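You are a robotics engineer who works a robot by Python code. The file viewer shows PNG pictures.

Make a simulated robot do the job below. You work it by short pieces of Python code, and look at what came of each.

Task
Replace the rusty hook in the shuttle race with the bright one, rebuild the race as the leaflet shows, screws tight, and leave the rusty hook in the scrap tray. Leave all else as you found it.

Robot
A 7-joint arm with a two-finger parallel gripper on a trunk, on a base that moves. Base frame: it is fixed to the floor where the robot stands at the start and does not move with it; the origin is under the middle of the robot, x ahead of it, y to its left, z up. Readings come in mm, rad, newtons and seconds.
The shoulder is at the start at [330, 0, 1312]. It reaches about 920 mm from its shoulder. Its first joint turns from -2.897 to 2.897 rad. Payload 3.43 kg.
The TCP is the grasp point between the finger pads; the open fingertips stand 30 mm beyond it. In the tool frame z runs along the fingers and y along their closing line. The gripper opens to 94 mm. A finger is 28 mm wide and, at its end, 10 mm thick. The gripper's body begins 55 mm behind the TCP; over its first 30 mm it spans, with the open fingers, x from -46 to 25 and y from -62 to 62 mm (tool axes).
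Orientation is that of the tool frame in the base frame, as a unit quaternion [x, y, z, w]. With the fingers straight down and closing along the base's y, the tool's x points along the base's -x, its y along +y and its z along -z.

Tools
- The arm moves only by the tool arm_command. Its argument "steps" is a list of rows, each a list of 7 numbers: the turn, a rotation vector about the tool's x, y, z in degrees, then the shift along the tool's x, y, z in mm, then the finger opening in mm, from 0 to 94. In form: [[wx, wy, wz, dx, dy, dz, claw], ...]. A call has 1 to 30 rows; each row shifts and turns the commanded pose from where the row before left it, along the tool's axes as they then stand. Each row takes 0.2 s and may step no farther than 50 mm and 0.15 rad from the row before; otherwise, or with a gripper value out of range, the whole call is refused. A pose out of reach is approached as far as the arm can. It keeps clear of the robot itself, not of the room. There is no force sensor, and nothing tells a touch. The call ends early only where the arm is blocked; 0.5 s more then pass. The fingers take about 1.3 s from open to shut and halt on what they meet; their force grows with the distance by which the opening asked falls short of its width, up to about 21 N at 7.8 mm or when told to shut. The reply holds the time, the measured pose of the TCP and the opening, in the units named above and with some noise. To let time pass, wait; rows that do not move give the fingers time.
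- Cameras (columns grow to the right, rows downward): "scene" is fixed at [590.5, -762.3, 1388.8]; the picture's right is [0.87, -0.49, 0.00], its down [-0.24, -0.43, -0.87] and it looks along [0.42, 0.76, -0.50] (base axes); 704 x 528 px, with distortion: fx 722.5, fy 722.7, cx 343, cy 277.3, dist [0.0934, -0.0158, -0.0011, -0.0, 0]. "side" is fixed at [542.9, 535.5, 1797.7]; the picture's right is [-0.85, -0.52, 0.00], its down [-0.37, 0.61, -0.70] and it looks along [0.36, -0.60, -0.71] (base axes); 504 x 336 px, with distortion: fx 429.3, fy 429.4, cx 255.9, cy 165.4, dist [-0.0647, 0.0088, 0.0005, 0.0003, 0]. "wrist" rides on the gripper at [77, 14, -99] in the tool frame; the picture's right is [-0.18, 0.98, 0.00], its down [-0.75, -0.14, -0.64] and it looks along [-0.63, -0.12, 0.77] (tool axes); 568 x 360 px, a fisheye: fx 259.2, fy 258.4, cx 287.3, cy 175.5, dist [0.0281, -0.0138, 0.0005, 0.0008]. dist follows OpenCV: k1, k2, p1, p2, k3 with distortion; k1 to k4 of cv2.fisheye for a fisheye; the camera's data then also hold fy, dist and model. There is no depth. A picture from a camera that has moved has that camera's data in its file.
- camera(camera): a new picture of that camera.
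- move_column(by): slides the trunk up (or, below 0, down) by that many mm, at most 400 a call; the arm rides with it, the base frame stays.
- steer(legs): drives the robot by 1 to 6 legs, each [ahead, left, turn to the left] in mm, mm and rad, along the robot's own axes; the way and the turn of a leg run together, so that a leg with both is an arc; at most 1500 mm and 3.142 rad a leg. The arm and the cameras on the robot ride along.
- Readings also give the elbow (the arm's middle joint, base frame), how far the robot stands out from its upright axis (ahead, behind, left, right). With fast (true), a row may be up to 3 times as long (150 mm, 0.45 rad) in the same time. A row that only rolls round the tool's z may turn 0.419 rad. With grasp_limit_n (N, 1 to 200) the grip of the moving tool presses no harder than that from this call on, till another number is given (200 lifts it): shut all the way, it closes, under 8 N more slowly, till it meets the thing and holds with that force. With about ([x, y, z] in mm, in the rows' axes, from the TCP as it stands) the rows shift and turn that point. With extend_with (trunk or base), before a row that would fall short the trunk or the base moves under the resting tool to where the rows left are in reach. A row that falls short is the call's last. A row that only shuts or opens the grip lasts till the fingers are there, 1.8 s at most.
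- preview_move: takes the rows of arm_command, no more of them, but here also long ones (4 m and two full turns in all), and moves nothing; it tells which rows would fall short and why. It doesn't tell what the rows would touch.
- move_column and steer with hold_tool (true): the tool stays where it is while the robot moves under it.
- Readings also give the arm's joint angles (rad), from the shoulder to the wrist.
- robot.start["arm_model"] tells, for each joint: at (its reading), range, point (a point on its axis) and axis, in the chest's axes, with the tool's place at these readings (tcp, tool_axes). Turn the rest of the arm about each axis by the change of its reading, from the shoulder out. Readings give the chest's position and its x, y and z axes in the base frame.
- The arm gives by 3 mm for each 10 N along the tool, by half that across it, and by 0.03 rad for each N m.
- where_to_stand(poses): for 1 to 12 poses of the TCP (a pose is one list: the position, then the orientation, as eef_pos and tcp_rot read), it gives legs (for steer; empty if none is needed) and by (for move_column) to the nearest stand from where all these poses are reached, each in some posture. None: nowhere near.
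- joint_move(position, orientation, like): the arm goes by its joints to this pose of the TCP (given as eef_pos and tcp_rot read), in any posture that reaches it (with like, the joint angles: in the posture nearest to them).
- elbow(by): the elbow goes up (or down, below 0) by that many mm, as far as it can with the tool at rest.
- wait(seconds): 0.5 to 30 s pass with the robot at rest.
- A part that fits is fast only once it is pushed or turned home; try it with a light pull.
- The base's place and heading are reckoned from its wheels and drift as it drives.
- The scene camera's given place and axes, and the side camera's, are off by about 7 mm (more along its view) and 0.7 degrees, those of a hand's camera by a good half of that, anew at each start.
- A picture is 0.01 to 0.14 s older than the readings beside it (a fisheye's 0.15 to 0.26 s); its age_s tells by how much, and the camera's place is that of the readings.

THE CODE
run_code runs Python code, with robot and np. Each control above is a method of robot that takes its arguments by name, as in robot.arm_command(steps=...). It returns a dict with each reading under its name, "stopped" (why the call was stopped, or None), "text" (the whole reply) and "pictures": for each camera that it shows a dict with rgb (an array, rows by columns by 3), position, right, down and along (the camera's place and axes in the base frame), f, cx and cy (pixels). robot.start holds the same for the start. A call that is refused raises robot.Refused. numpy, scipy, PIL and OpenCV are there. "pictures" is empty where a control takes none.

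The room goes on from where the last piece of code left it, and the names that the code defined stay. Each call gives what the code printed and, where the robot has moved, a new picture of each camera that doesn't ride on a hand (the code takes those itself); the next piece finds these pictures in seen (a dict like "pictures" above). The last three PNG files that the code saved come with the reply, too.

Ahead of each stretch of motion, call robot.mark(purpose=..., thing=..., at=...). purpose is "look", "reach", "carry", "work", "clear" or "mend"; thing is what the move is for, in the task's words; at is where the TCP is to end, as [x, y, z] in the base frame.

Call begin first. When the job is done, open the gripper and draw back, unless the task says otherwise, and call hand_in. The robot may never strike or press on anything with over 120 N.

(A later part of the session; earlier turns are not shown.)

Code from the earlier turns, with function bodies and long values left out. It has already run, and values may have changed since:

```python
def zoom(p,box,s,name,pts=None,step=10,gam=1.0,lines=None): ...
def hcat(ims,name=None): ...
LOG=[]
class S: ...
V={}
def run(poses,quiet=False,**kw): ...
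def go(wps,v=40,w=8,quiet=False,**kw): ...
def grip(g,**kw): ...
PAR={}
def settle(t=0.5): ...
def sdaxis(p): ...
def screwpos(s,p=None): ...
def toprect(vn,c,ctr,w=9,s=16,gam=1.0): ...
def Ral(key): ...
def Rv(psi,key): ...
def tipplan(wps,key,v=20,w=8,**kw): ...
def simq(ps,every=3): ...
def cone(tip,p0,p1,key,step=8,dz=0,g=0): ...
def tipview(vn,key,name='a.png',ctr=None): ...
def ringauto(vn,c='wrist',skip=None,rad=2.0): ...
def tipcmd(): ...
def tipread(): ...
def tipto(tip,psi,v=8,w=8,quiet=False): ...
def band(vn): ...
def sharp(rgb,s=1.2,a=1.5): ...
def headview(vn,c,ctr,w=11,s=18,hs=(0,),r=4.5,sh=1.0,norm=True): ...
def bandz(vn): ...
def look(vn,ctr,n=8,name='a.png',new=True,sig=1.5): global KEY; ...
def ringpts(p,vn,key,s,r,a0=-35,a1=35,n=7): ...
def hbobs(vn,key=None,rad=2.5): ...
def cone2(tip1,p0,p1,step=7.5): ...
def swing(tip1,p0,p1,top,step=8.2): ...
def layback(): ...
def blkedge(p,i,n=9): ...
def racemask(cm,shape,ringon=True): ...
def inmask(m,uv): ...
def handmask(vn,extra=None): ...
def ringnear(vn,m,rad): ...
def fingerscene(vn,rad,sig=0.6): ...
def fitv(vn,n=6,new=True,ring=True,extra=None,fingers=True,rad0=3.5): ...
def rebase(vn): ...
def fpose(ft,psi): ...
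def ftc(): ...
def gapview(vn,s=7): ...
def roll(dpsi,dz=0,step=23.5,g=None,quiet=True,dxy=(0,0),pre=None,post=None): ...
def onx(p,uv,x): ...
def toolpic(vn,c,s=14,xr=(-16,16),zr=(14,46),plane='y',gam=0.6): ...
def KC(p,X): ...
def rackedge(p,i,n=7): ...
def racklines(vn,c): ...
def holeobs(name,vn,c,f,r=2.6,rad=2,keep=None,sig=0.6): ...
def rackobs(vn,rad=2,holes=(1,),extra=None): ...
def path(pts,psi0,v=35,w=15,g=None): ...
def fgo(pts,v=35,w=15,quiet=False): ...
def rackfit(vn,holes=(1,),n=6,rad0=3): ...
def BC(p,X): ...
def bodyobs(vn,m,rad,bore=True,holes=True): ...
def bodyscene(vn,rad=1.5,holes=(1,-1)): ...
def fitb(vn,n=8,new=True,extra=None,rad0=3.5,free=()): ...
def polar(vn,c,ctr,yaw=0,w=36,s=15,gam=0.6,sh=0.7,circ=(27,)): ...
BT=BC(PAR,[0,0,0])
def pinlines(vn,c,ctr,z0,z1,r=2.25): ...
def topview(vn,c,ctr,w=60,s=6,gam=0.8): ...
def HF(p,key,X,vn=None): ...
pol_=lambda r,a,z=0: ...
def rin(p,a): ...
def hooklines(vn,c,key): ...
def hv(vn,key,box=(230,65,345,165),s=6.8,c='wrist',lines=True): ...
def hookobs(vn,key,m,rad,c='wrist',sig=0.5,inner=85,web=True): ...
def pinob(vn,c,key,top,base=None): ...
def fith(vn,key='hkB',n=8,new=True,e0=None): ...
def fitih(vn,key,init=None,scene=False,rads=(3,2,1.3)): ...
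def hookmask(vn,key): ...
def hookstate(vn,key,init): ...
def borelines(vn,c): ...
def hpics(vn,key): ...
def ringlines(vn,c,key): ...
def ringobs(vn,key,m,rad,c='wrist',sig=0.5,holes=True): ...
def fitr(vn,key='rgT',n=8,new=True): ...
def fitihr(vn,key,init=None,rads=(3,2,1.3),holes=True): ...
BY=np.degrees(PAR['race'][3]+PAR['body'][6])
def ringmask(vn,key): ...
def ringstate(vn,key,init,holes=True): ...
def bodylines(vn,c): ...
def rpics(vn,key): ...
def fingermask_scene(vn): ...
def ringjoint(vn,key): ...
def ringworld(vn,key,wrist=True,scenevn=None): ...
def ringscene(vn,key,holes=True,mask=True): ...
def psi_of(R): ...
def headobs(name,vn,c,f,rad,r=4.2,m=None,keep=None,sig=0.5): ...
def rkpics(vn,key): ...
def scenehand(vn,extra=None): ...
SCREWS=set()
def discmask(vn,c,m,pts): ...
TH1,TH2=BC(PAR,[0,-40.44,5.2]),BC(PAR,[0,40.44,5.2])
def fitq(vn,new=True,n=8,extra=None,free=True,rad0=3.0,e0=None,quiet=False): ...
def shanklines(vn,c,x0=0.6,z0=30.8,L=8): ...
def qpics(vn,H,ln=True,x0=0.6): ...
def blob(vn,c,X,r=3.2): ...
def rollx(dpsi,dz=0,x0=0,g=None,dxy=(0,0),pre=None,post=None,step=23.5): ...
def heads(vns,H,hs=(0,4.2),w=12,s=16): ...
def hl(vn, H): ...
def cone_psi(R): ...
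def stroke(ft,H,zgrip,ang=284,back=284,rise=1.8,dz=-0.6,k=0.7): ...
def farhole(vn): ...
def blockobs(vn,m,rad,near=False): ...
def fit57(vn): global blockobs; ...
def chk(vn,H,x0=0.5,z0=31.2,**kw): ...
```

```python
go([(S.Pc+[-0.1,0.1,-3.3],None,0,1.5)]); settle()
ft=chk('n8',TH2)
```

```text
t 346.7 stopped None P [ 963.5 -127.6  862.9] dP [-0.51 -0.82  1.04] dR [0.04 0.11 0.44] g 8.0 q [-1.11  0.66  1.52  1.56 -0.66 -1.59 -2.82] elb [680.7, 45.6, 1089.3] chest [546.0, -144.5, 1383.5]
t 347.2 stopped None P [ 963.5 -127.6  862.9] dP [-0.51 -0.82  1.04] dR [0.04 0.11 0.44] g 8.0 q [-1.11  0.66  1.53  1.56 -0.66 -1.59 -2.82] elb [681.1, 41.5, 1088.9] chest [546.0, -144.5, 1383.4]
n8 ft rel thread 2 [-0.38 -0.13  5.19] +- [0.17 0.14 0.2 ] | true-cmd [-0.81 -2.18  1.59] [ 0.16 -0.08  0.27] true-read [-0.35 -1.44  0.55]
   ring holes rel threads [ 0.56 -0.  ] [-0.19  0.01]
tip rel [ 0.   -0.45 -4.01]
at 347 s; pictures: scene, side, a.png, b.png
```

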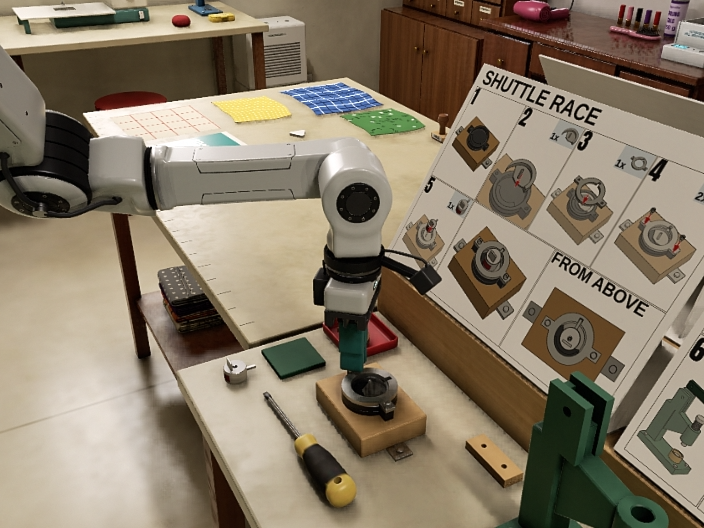

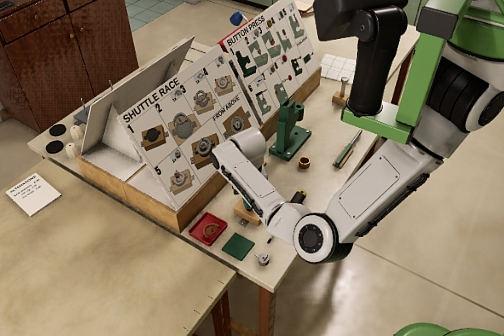

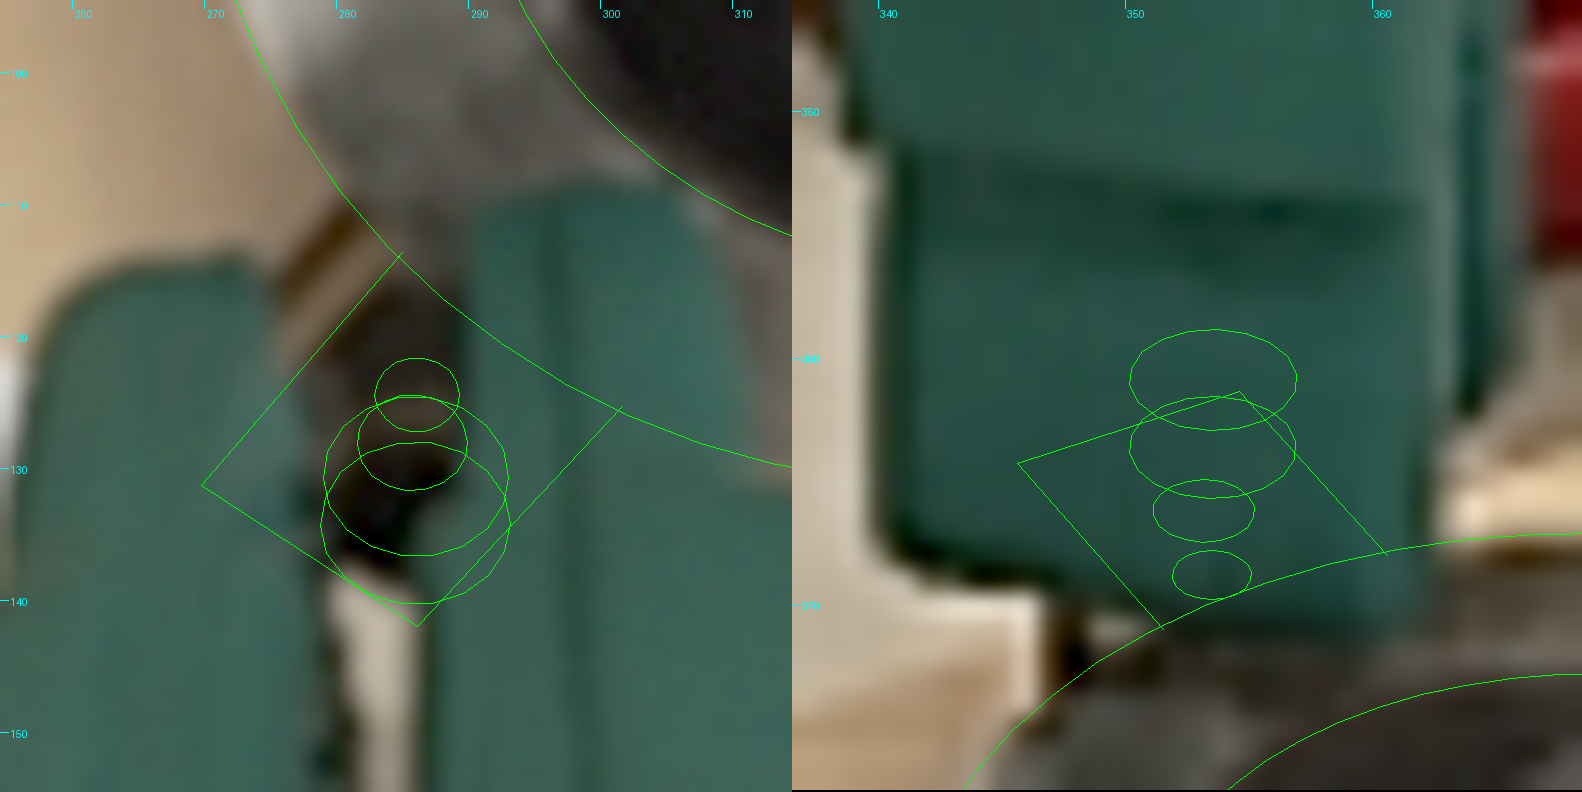

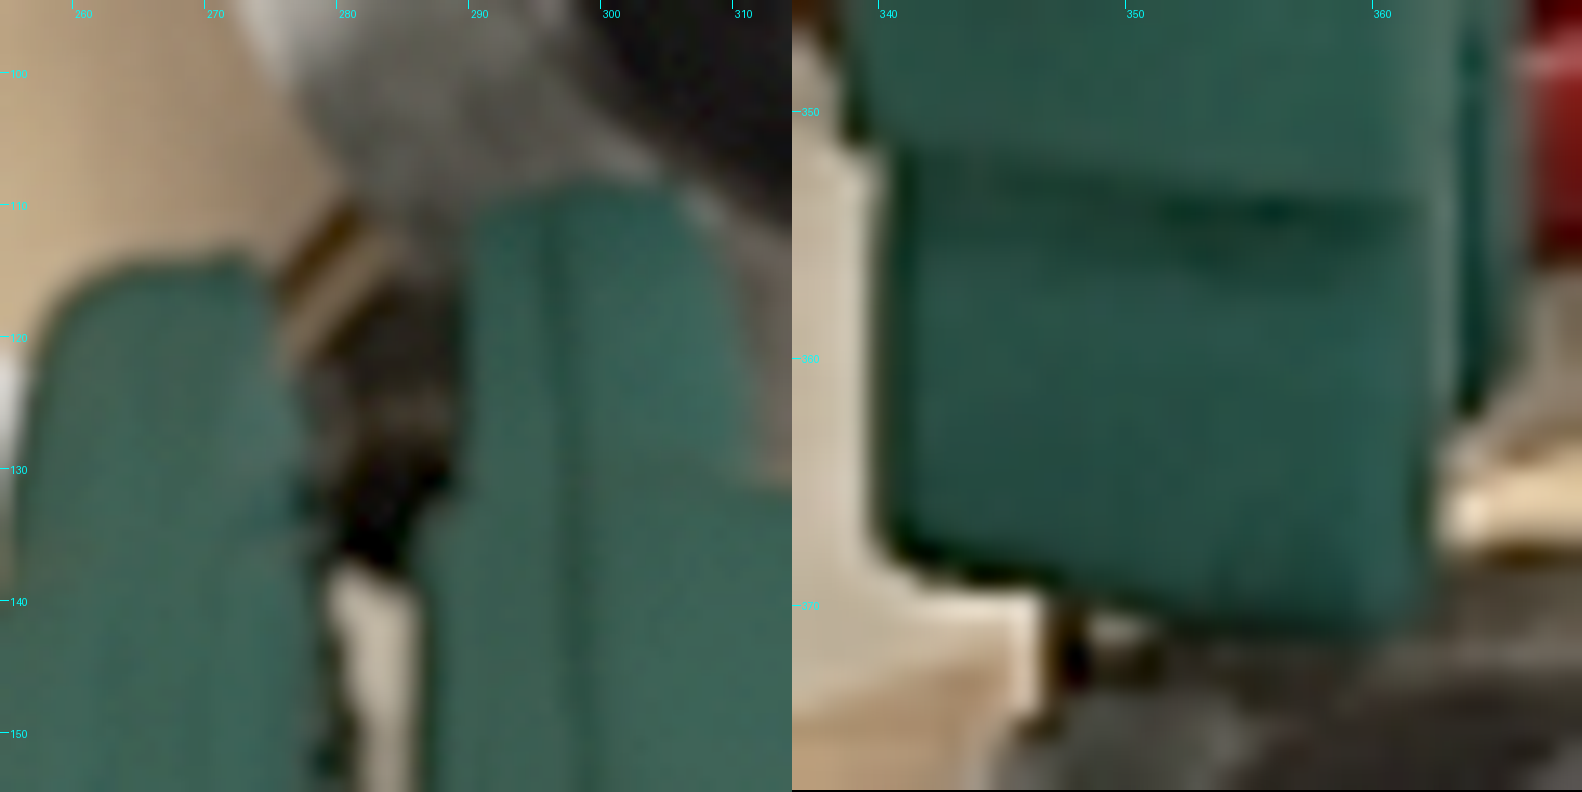

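```python
robot.mark(purpose="work",thing="second screw",at=[963.6,-128.8,862.3])
rollx(-355,dz=-0.8,x0=0.4); settle()
ft=chk('n9',TH2)
```

```text
t 351.4 stopped None P [ 963.9 -128.   860.5] dP [-0.08 -1.19 -0.56] dR [-0.14  0.29  0.44] g 8.0 q [-0.74  1.38  2.28  1.48 -1.4  -0.85  2.92] elb [829.5, 76.8, 1286.8] chest [544.7, -144.3, 1381.7]
n9 ft rel thread 2 [-0.18 -0.08  4.29] +- [0.18 0.15 0.21] | true-cmd [-0.6  -2.09  1.49] [0.11 0.16 0.32] true-read [-0.43 -0.96  2.06]
   ring holes rel threads [0.57 0.  ] [-0.19  0.02]
tip rel [ 0.18 -0.37 -4.91]
at 351 s; pictures: scene, side, a.png, b.png
```

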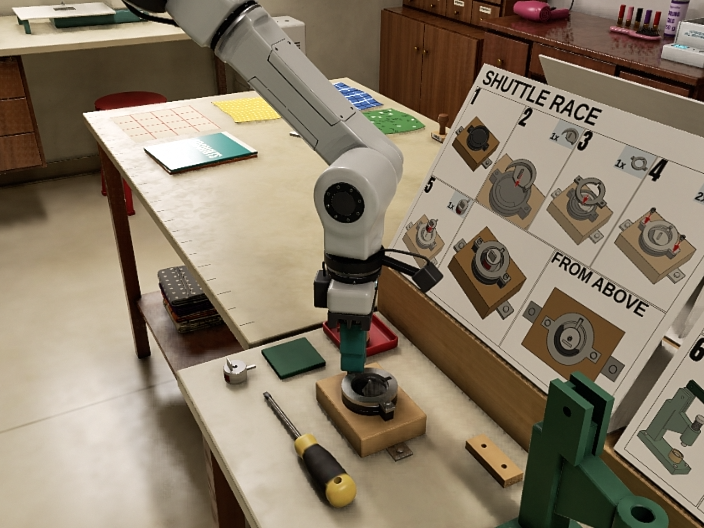

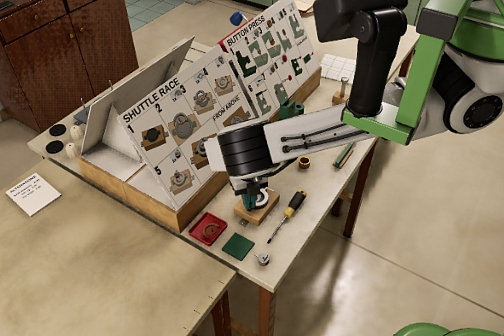

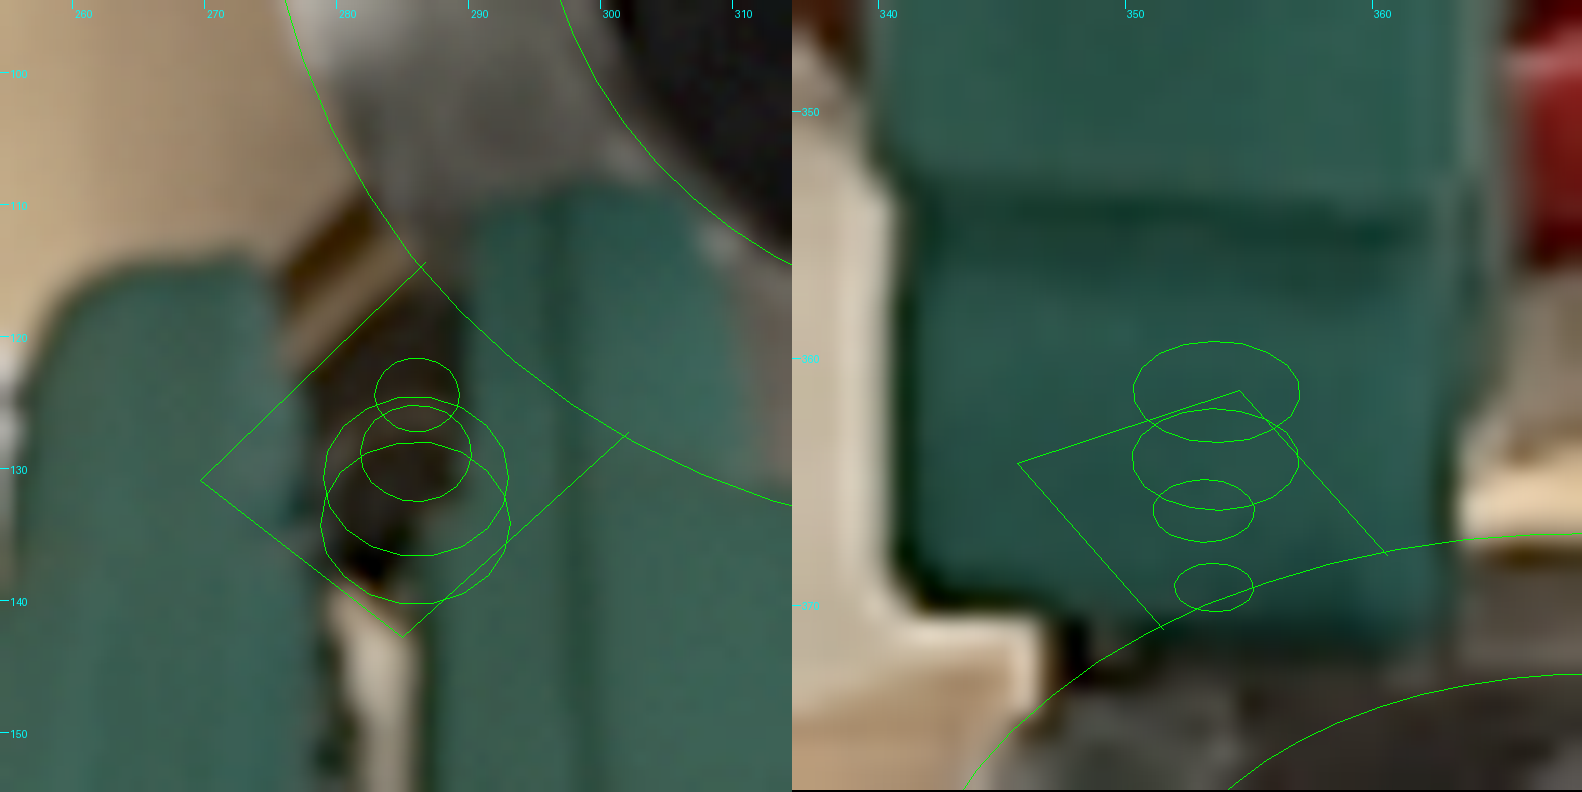

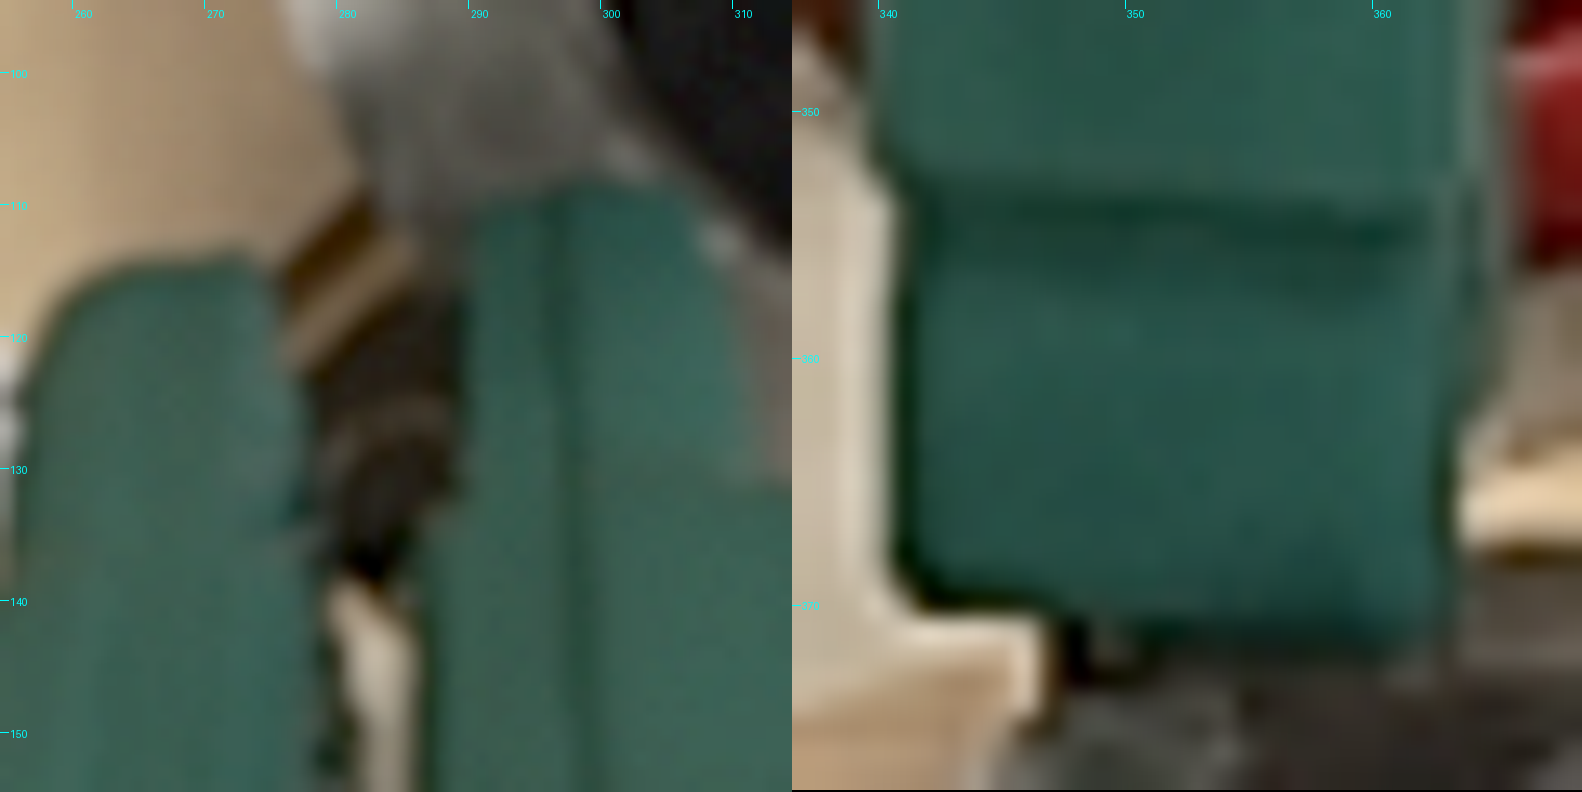

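```python
run([(S.Pc+[0,0,1.2],S.Rc,0),(S.Pc+[0,0,2.0],S.Rc,16)],True); rollx(280,g=16,dxy=(0.1,0)); settle()
SCREWS.add(2); ft=fitq('n10',free=False)
heads(['n10','g3','g4','s6'],TH2,hs=(0,4,8))
for i,(Pc,Rc,P,R,q,g) in enumerate(LOG):
    if abs(Pc[1]+128)<3 and Pc[2]<875 and i<130: print(i,Pc.round(1),'%.0f'%psi_of(Rc),'q7 %.2f'%q[6],g)
```

```text
t 355.7 stopped None P [ 964.9 -129.1  861.9] dP [ 0.82 -2.29 -1.16] dR [ 0.16 -0.04  0.42] g 15.9 q [-1.04  0.92  1.77  1.52 -0.91 -1.39 -1.71] elb [725.2, 86.0, 1148.3] chest [544.9, -143.4, 1381.6]
n10 ft rel thread 2 [-0.02  0.63  5.31] +- [0.15 0.14 0.23] | true-cmd [-0.53 -1.39  0.51] [0.26 0.06 0.42] true-read [-1.32  0.77  1.67]
   ring holes rel threads [ 0.56 -0.  ] [-0.19  0.02]
87 [ 963.6 -128.8  865.3] 142 q7 2.92 17.0
88 [ 963.6 -128.8  865.3] 142 q7 2.92 17.0
89 [ 966.4 -127.9  858.8] 142 q7 2.94 17.0
90 [ 966.4 -127.9  858.8] 142 q7 2.94 17.0
91 [ 965.8 -128.3  858.5] 142 q7 2.94 8.3
92 [ 965.8 -128.3  859.4] 137 q7 -2.70 8.3
93 [ 965.8 -128.3  859.4] 62 q7 -1.61 16.0
94 [ 965.8 -128.3  859.4] 62 q7 -1.62 16.0
95 [ 965.1 -128.7  859.1] 142 q7 2.93 16.0
96 [ 965.1 -128.7  859.9] 137 q7 -2.72 7.8
97 [ 965.1 -128.7  859.8] 142 q7 2.93 15.7
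98 [ 965.1 -128.7  860.7] 137 q7 -2.73 7.9
99 [ 965.1 -128.7  860.6] 142 q7 2.92 15.8
100 [ 965.1 -128.7  861.4] 137 q7 -2.74 7.5
101 [ 965.1 -128.7  861.4] 62 q7 -1.65 15.6
102 [ 965.1 -128.7  861.4] 62 q7 -1.65 15.6
103 [ 964.1 -128.4  860.6] 142 q7 2.93 15.6
104 [ 964.1 -128.4  860.6] 142 q7 2.93 15.6
105 [ 964.1 -128.4  864.6] 137 q7 -2.76 8.1
106 [ 964.1 -128.4  864.6] 137 q7 -2.76 8.1
107 [ 964.1 -128.4  870.6] 137 q7 -2.76 8.1
at 356 s; pictures: scene, side, a.png
```

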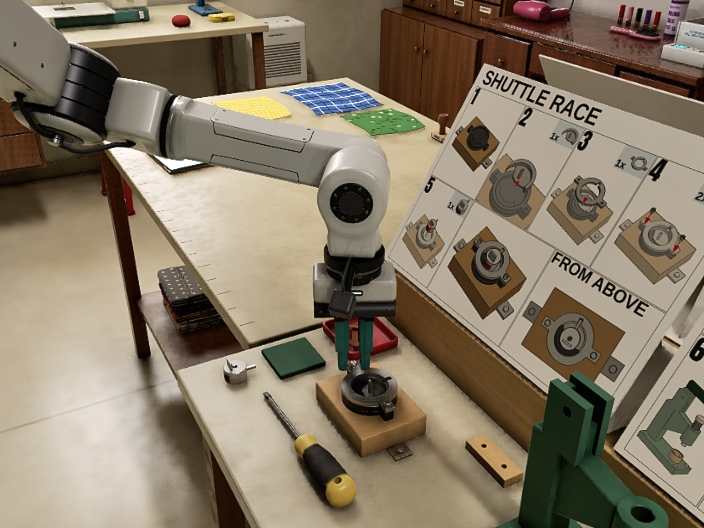

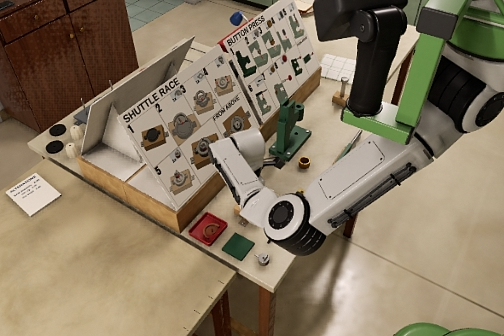

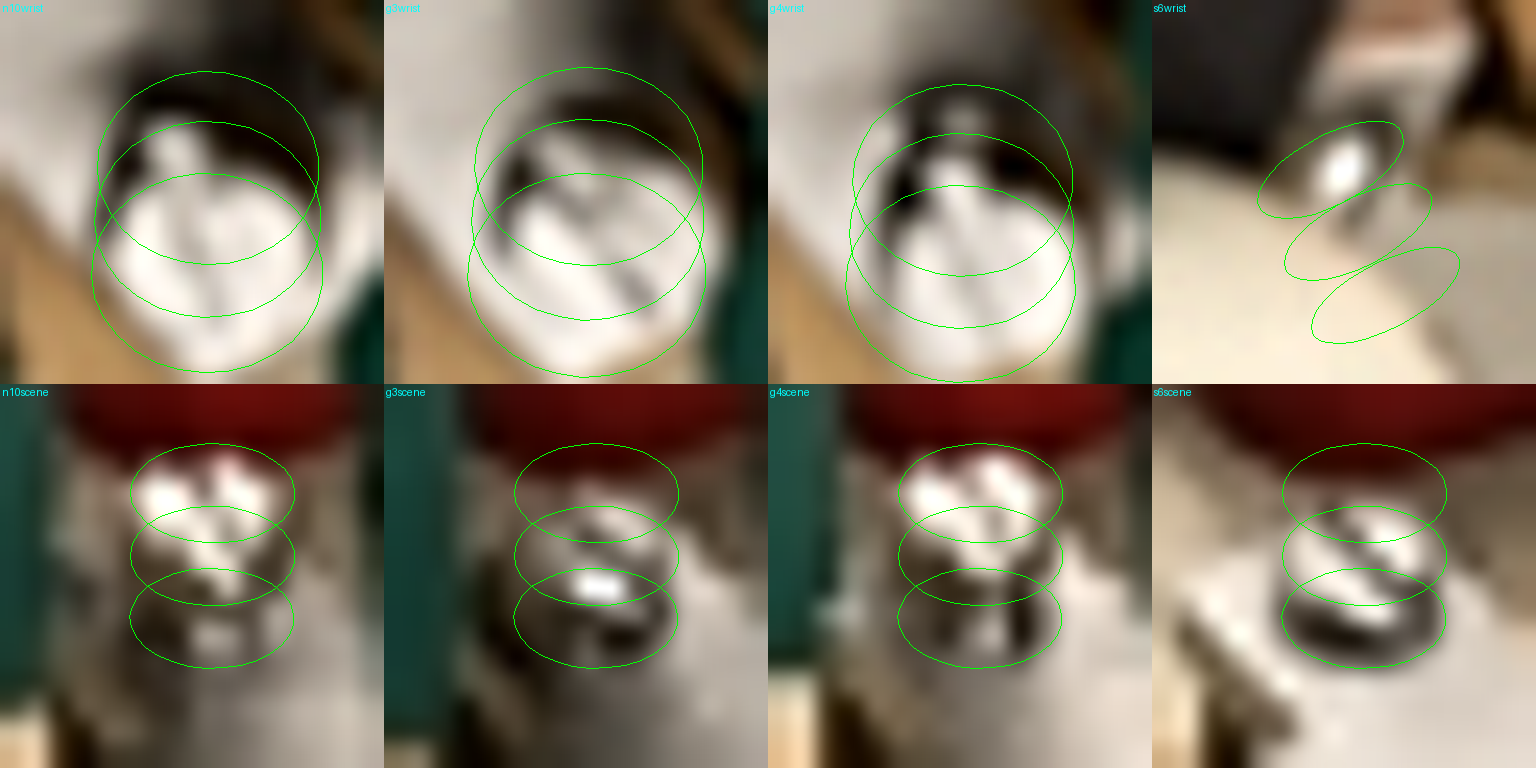

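```python
rollx(75,dz=-1.3,g=15,dxy=(0,-0.3))
grip(0,quiet=True); rollx(-355,dz=-0.8); print('end z',S.P[2]-30-TH2[2],S.g)
run([(S.Pc,S.Rc,16),(S.Pc+[0,0,0.8],S.Rc,16)],True); rollx(355,g=16); settle()
ft=fitq('n11',free=False); heads(['n11','n10'],TH2,hs=(0,4,8))
```

```text
end z 0.5350673294874468 8.0
t 366.7 stopped None P [ 964.  -127.8  858.6] dP [-0.08 -0.69 -3.16] dR [-0.21  0.08  0.29] g 15.9 q [-1.12  0.65  1.52  1.55 -0.65 -1.59 -2.8 ] elb [679.7, 41.3, 1086.9] chest [546.0, -143.5, 1381.7]
n11 ft rel thread 2 [0.41 1.3  0.92] +- [0.15 0.17 0.23] | true-cmd [-0.1  -0.42 -2.58] [-1.06  0.31  0.42] true-read [0.15 0.83 0.58]
   ring holes rel threads [ 0.56 -0.02] [-0.19  0.  ]
at 367 s; pictures: scene, side, a.png
```

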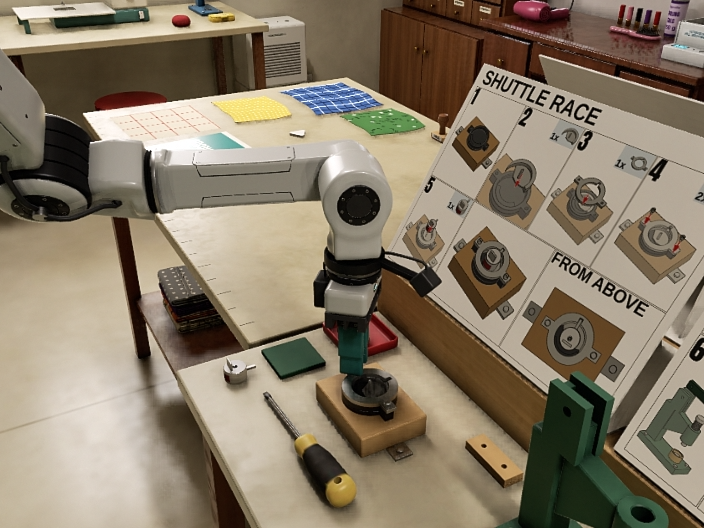

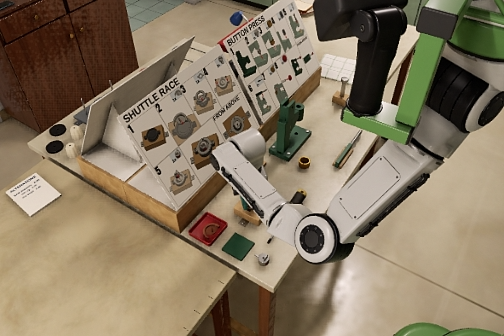

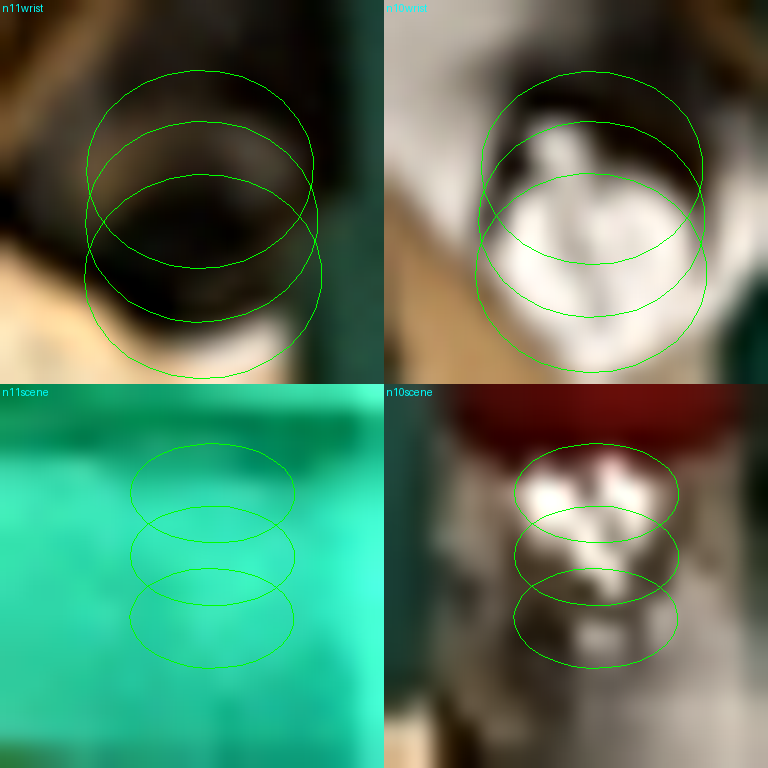

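```python
pc=S.Pc+[-0.2,-0.7,2.0]
run([(pc,S.Rc,15),(pc,S.Rc,0)],True); print('grip z',S.P[2]-30-TH2[2],S.g)
rollx(-355,dz=-0.5); print('end z',S.P[2]-30-TH2[2],S.g)
run([(S.Pc,S.Rc,16),(S.Pc+[0,0,2.0],S.Rc,16)],True); rollx(280,g=16); settle()
ft=fitq('n12'); heads(['n12','n10','g3','s6'],TH2,hs=(0,4,8))
```

```text
grip z 2.335067329487515 8.0
end z 1.7350673294874923 8.0
t 375.8 stopped None P [ 964.  -129.6  863.7] dP [ 0.12 -1.79 -1.56] dR [0.   0.   0.42] g 16.3 q [-1.04  0.91  1.76  1.53 -0.9  -1.4  -1.71] elb [722.8, 85.9, 1148.9] chest [545.4, -144.2, 1382.5]
n12 ft rel thread 2 [-0.68 -0.62  6.44] +- [0.19 0.23 0.26] | true-cmd [-0.99 -1.63 -0.56] [0.14 0.   0.23] true-read [-1.11  0.08  1.  ]
   ring holes rel threads [ 0.46 -1.1 ] [-0.65 -1.07]
at 376 s; pictures: scene, side, a.png
```

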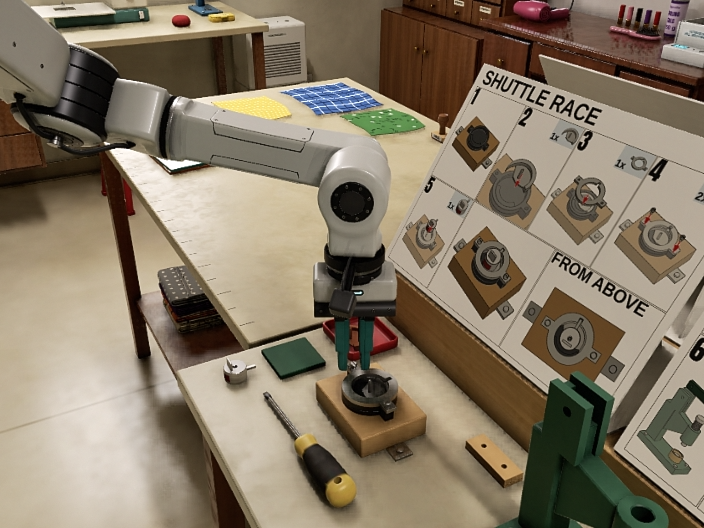

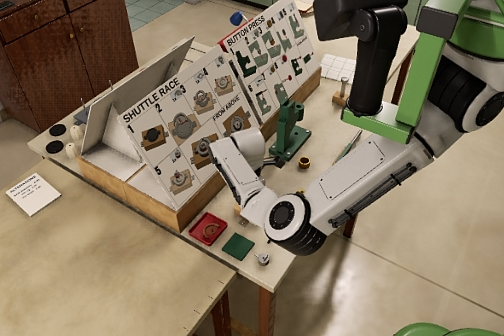

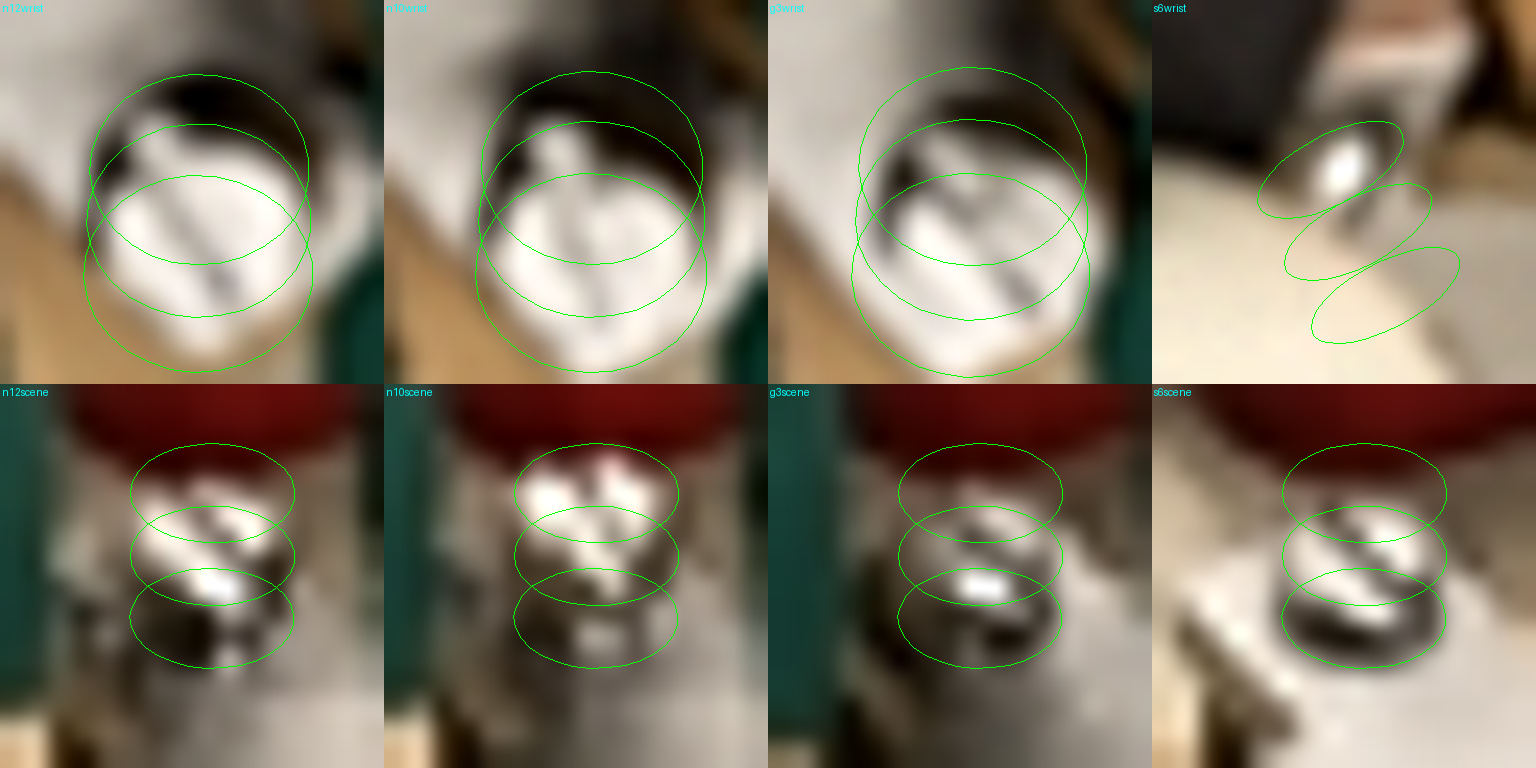

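```python
rollx(40,dz=-2.7,g=15,dxy=(0.4,0.3),step=14)
grip(0,quiet=True); print('grip z',S.P[2]-30-TH2[2],S.g)
rollx(-320,dz=-0.4); print('end z',S.P[2]-30-TH2[2],S.g)
run([(S.Pc,S.Rc,16),(S.Pc+[0,0,1.8],S.Rc,16)],True); rollx(280,g=16); settle()
ft=fitq('n13'); heads(['n13','n12','g3','s6'],TH2,hs=(0,4,8))
```

```text
grip z 1.7350673294874923 7.9
end z 2.6350673294874696 7.8
t 385.6 stopped None P [ 964.2 -129.2  862.4] dP [-0.08 -1.69 -1.56] dR [-0.2  -0.12  0.1 ] g 16.0 q [-1.03  0.93  1.78  1.52 -0.93 -1.37 -1.71] elb [724.9, 88.5, 1153.5] chest [546.0, -144.6, 1383.5]
n13 ft rel thread 2 [-0.05 -0.11  4.46] +- [0.19 0.22 0.25] | true-cmd [-0.77 -1.42 -1.24] [-0.03 -0.17  0.02] true-read [-0.77  0.28  0.33]
   ring holes rel threads [ 0.47 -1.18] [-0.72 -1.15]
at 386 s; pictures: scene, side, a.png
```

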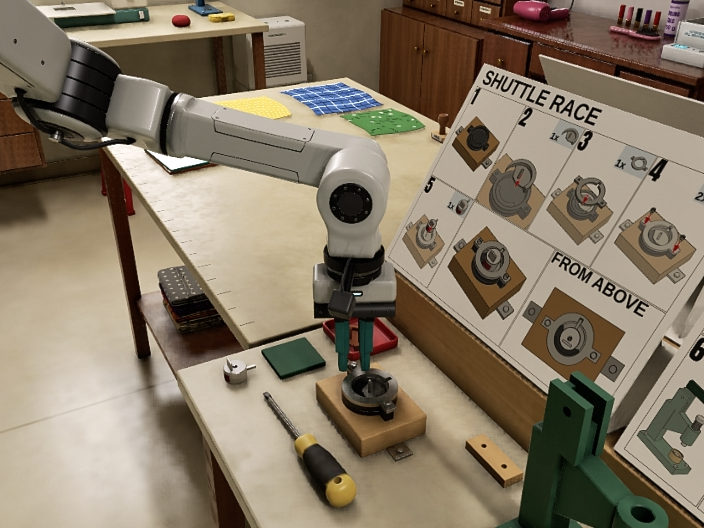

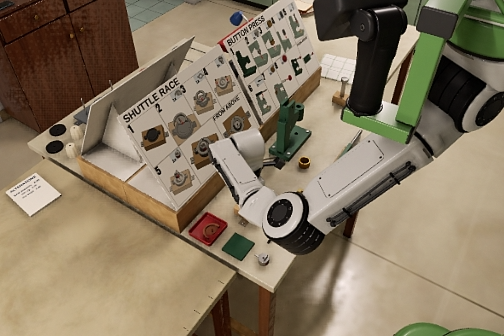

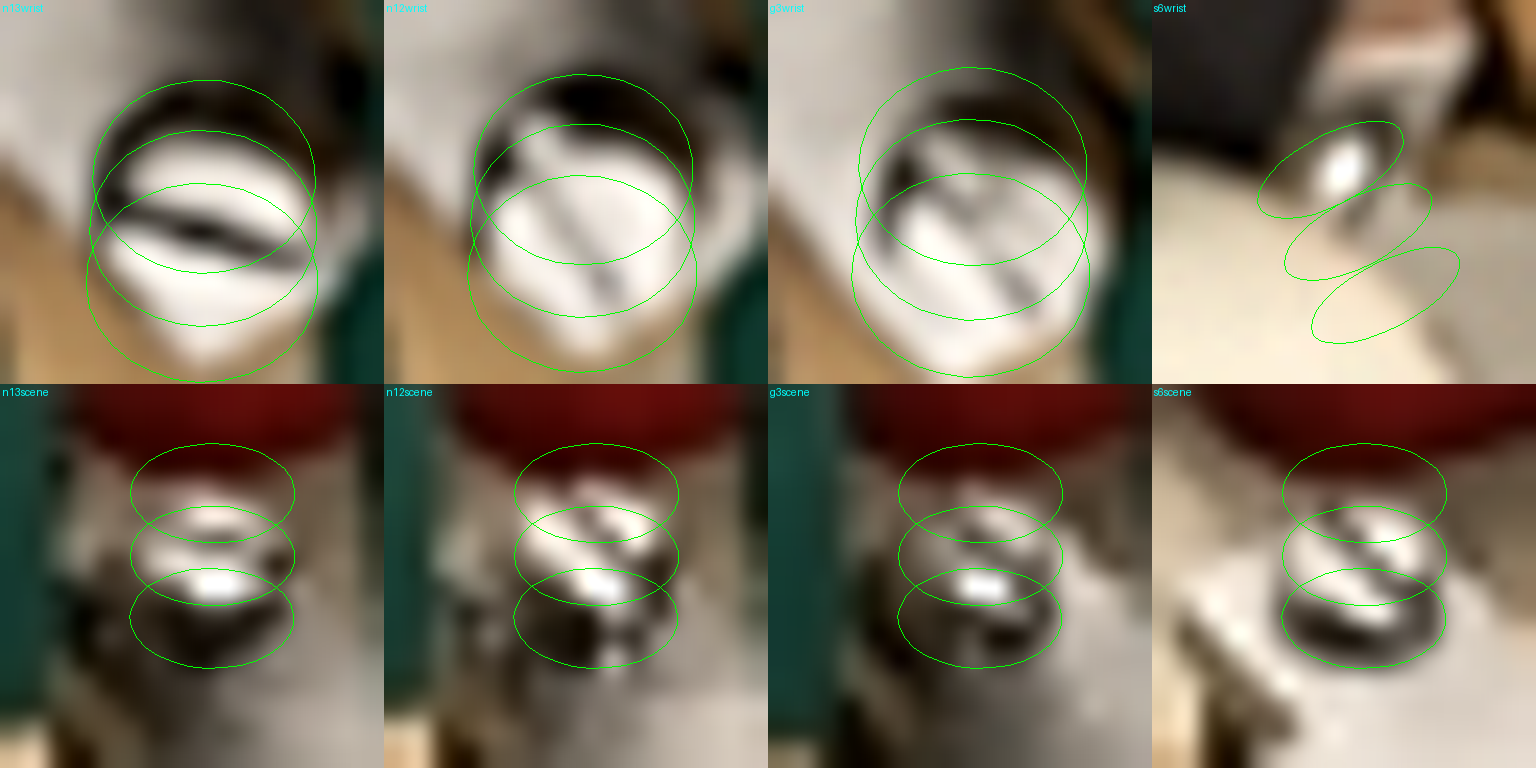

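```python
hcat([zoom(V[vn]['scene'],(336,355,402,425),8,None,gam=0.6,lines=ringlines('n10','scene','rgW_n10')) for vn in('n10','n13','s6')],'a.png')
hcat([polar(vn,'wrist',BT+[0,0,5.2],BY,w=54,s=7,gam=0.7,circ=(22.5,33.9)) for vn in('n10','n13')],'b.png')
for vn in('n10','n11','n12','n13'): ringscene(vn,'tmpR',holes=False)
```

```text
n10 [0.23 0.19 5.2 ] 0.23 [0.15 0.19] 0.49
n11 [-0.15 -0.96  5.2 ] 1.84 [0.15 0.2 ] 0.59
n12 [-0.06 -1.    5.2 ] 1.6 [0.15 0.19] 0.51
n13 [-0.19 -1.01  5.2 ] 2.2 [0.15 0.2 ] 0.51
at 386 s; pictures: a.png, b.png
```

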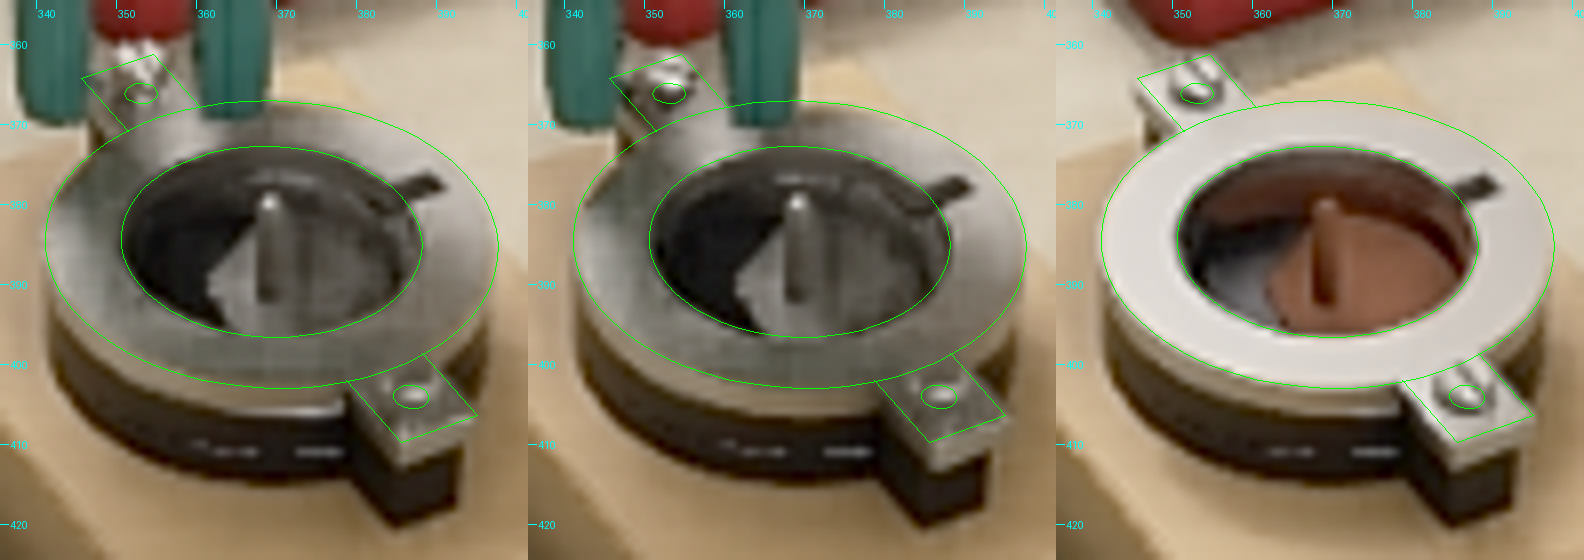

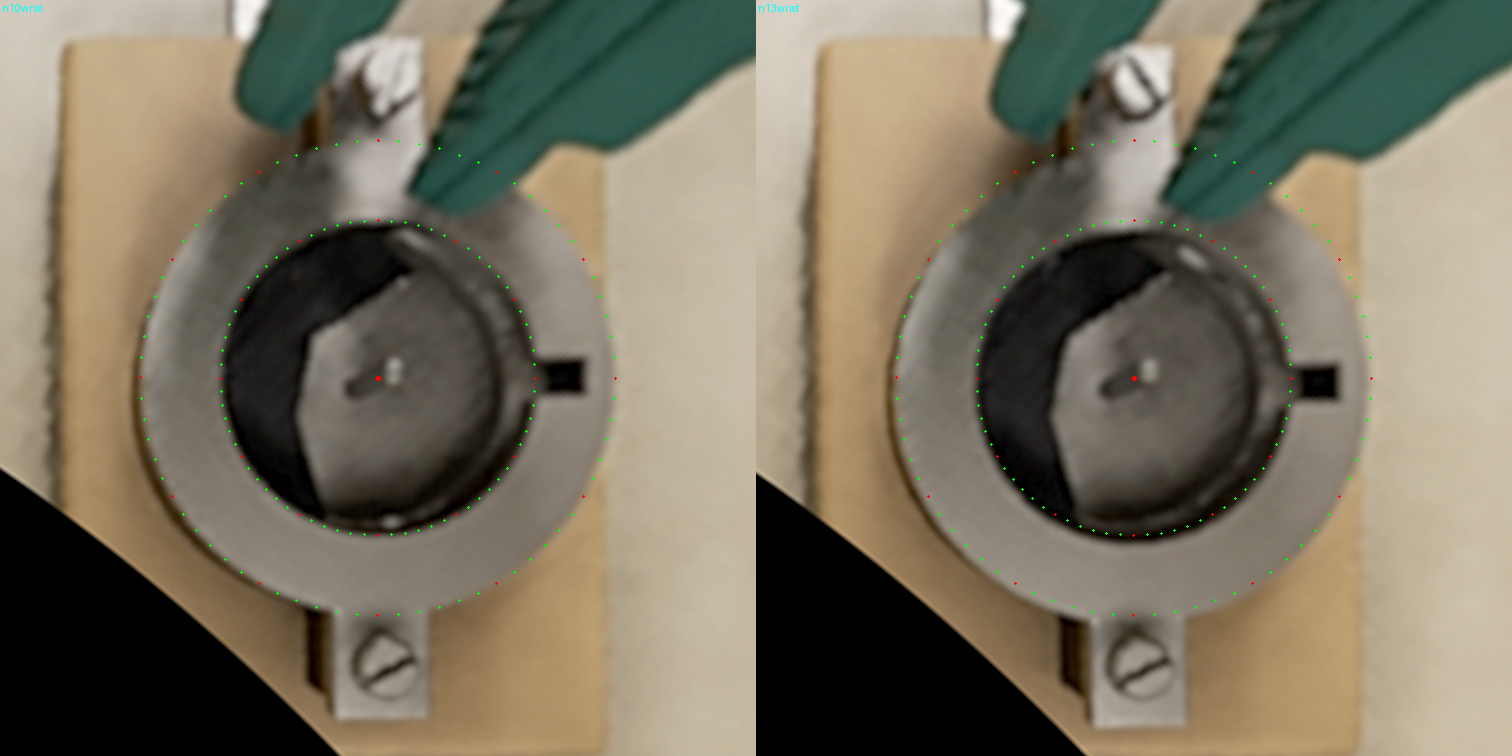

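```python
stroke(ft,TH2,2.4,ang=280,back=0,rise=3.0,dz=-0.3)
robot.mark(purpose="mend",thing="race ring",at=[962.4,-170.3,855])
p0=ftc(); off=np.array([-0.3,-1.2,-1.0]); cR=BT+[-0.1,-1.1,0]
fgo([(p0+[0,0,11],-214,20,8),(np.r_[(cR-off)[:2]+[0,12],846],-130,72),(np.r_[(cR-off)[:2],841],-91.3,79),(np.r_[(cR-off)[:2],833.5],-91.3,79,6)],v=25,w=15); settle()
S.off=S.P-S.Pc+np.array([-0.5,0.3,0.3]); ft=fitq('n14'); print(ft-PAR['rgW'][:3],PAR['rgW'][:3]-BT,np.degrees(PAR['rgW'][5])-BY)
hcat([polar('n14','wrist',BT+[0,0,5.2],BY,w=54,s=7,gam=0.7,circ=(22.5,33.9)),zoom(V['n14']['scene'],(325,345,412,425),9,None,gam=0.7)],'a.png')
```

```text
end of stroke read z 0.9350673294875378 g 8.1 8.0
t 394.6 stopped None P [ 963.1 -169.8  862.4] dP [ 0.58 -0.66 -1.1 ] dR [-0.08  0.08  0.41] g 78.2 q [-0.77  1.23  2.09  1.49 -1.23 -1.06  0.68] elb [817.5, 69.5, 1239.2] chest [544.6, -145.2, 1383.5]
t 395.1 stopped None P [ 964.8 -168.1  863.6] dP [2.28 1.04 0.1 ] dR [-0.08  0.08  0.41] g 78.2 q [-0.77  1.23  2.09  1.49 -1.23 -1.06  0.68] elb [817.5, 67.9, 1239.6] chest [544.6, -145.2, 1383.5]
n14 ft rel thread 2 [  0.03 -40.04   6.21] +- [0.15 0.2  0.15] | true-cmd [1.09 0.28 0.97] [0.02 0.09 0.23] true-read [-1.15 -0.77  0.87]
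   ring holes rel threads [ 0.97 -1.14] [-0.74 -1.11]
[1.17 1.51 6.24] [ 0.11 -1.13  5.17] 1.21486080347792
at 395 s; pictures: scene, side, a.png
```

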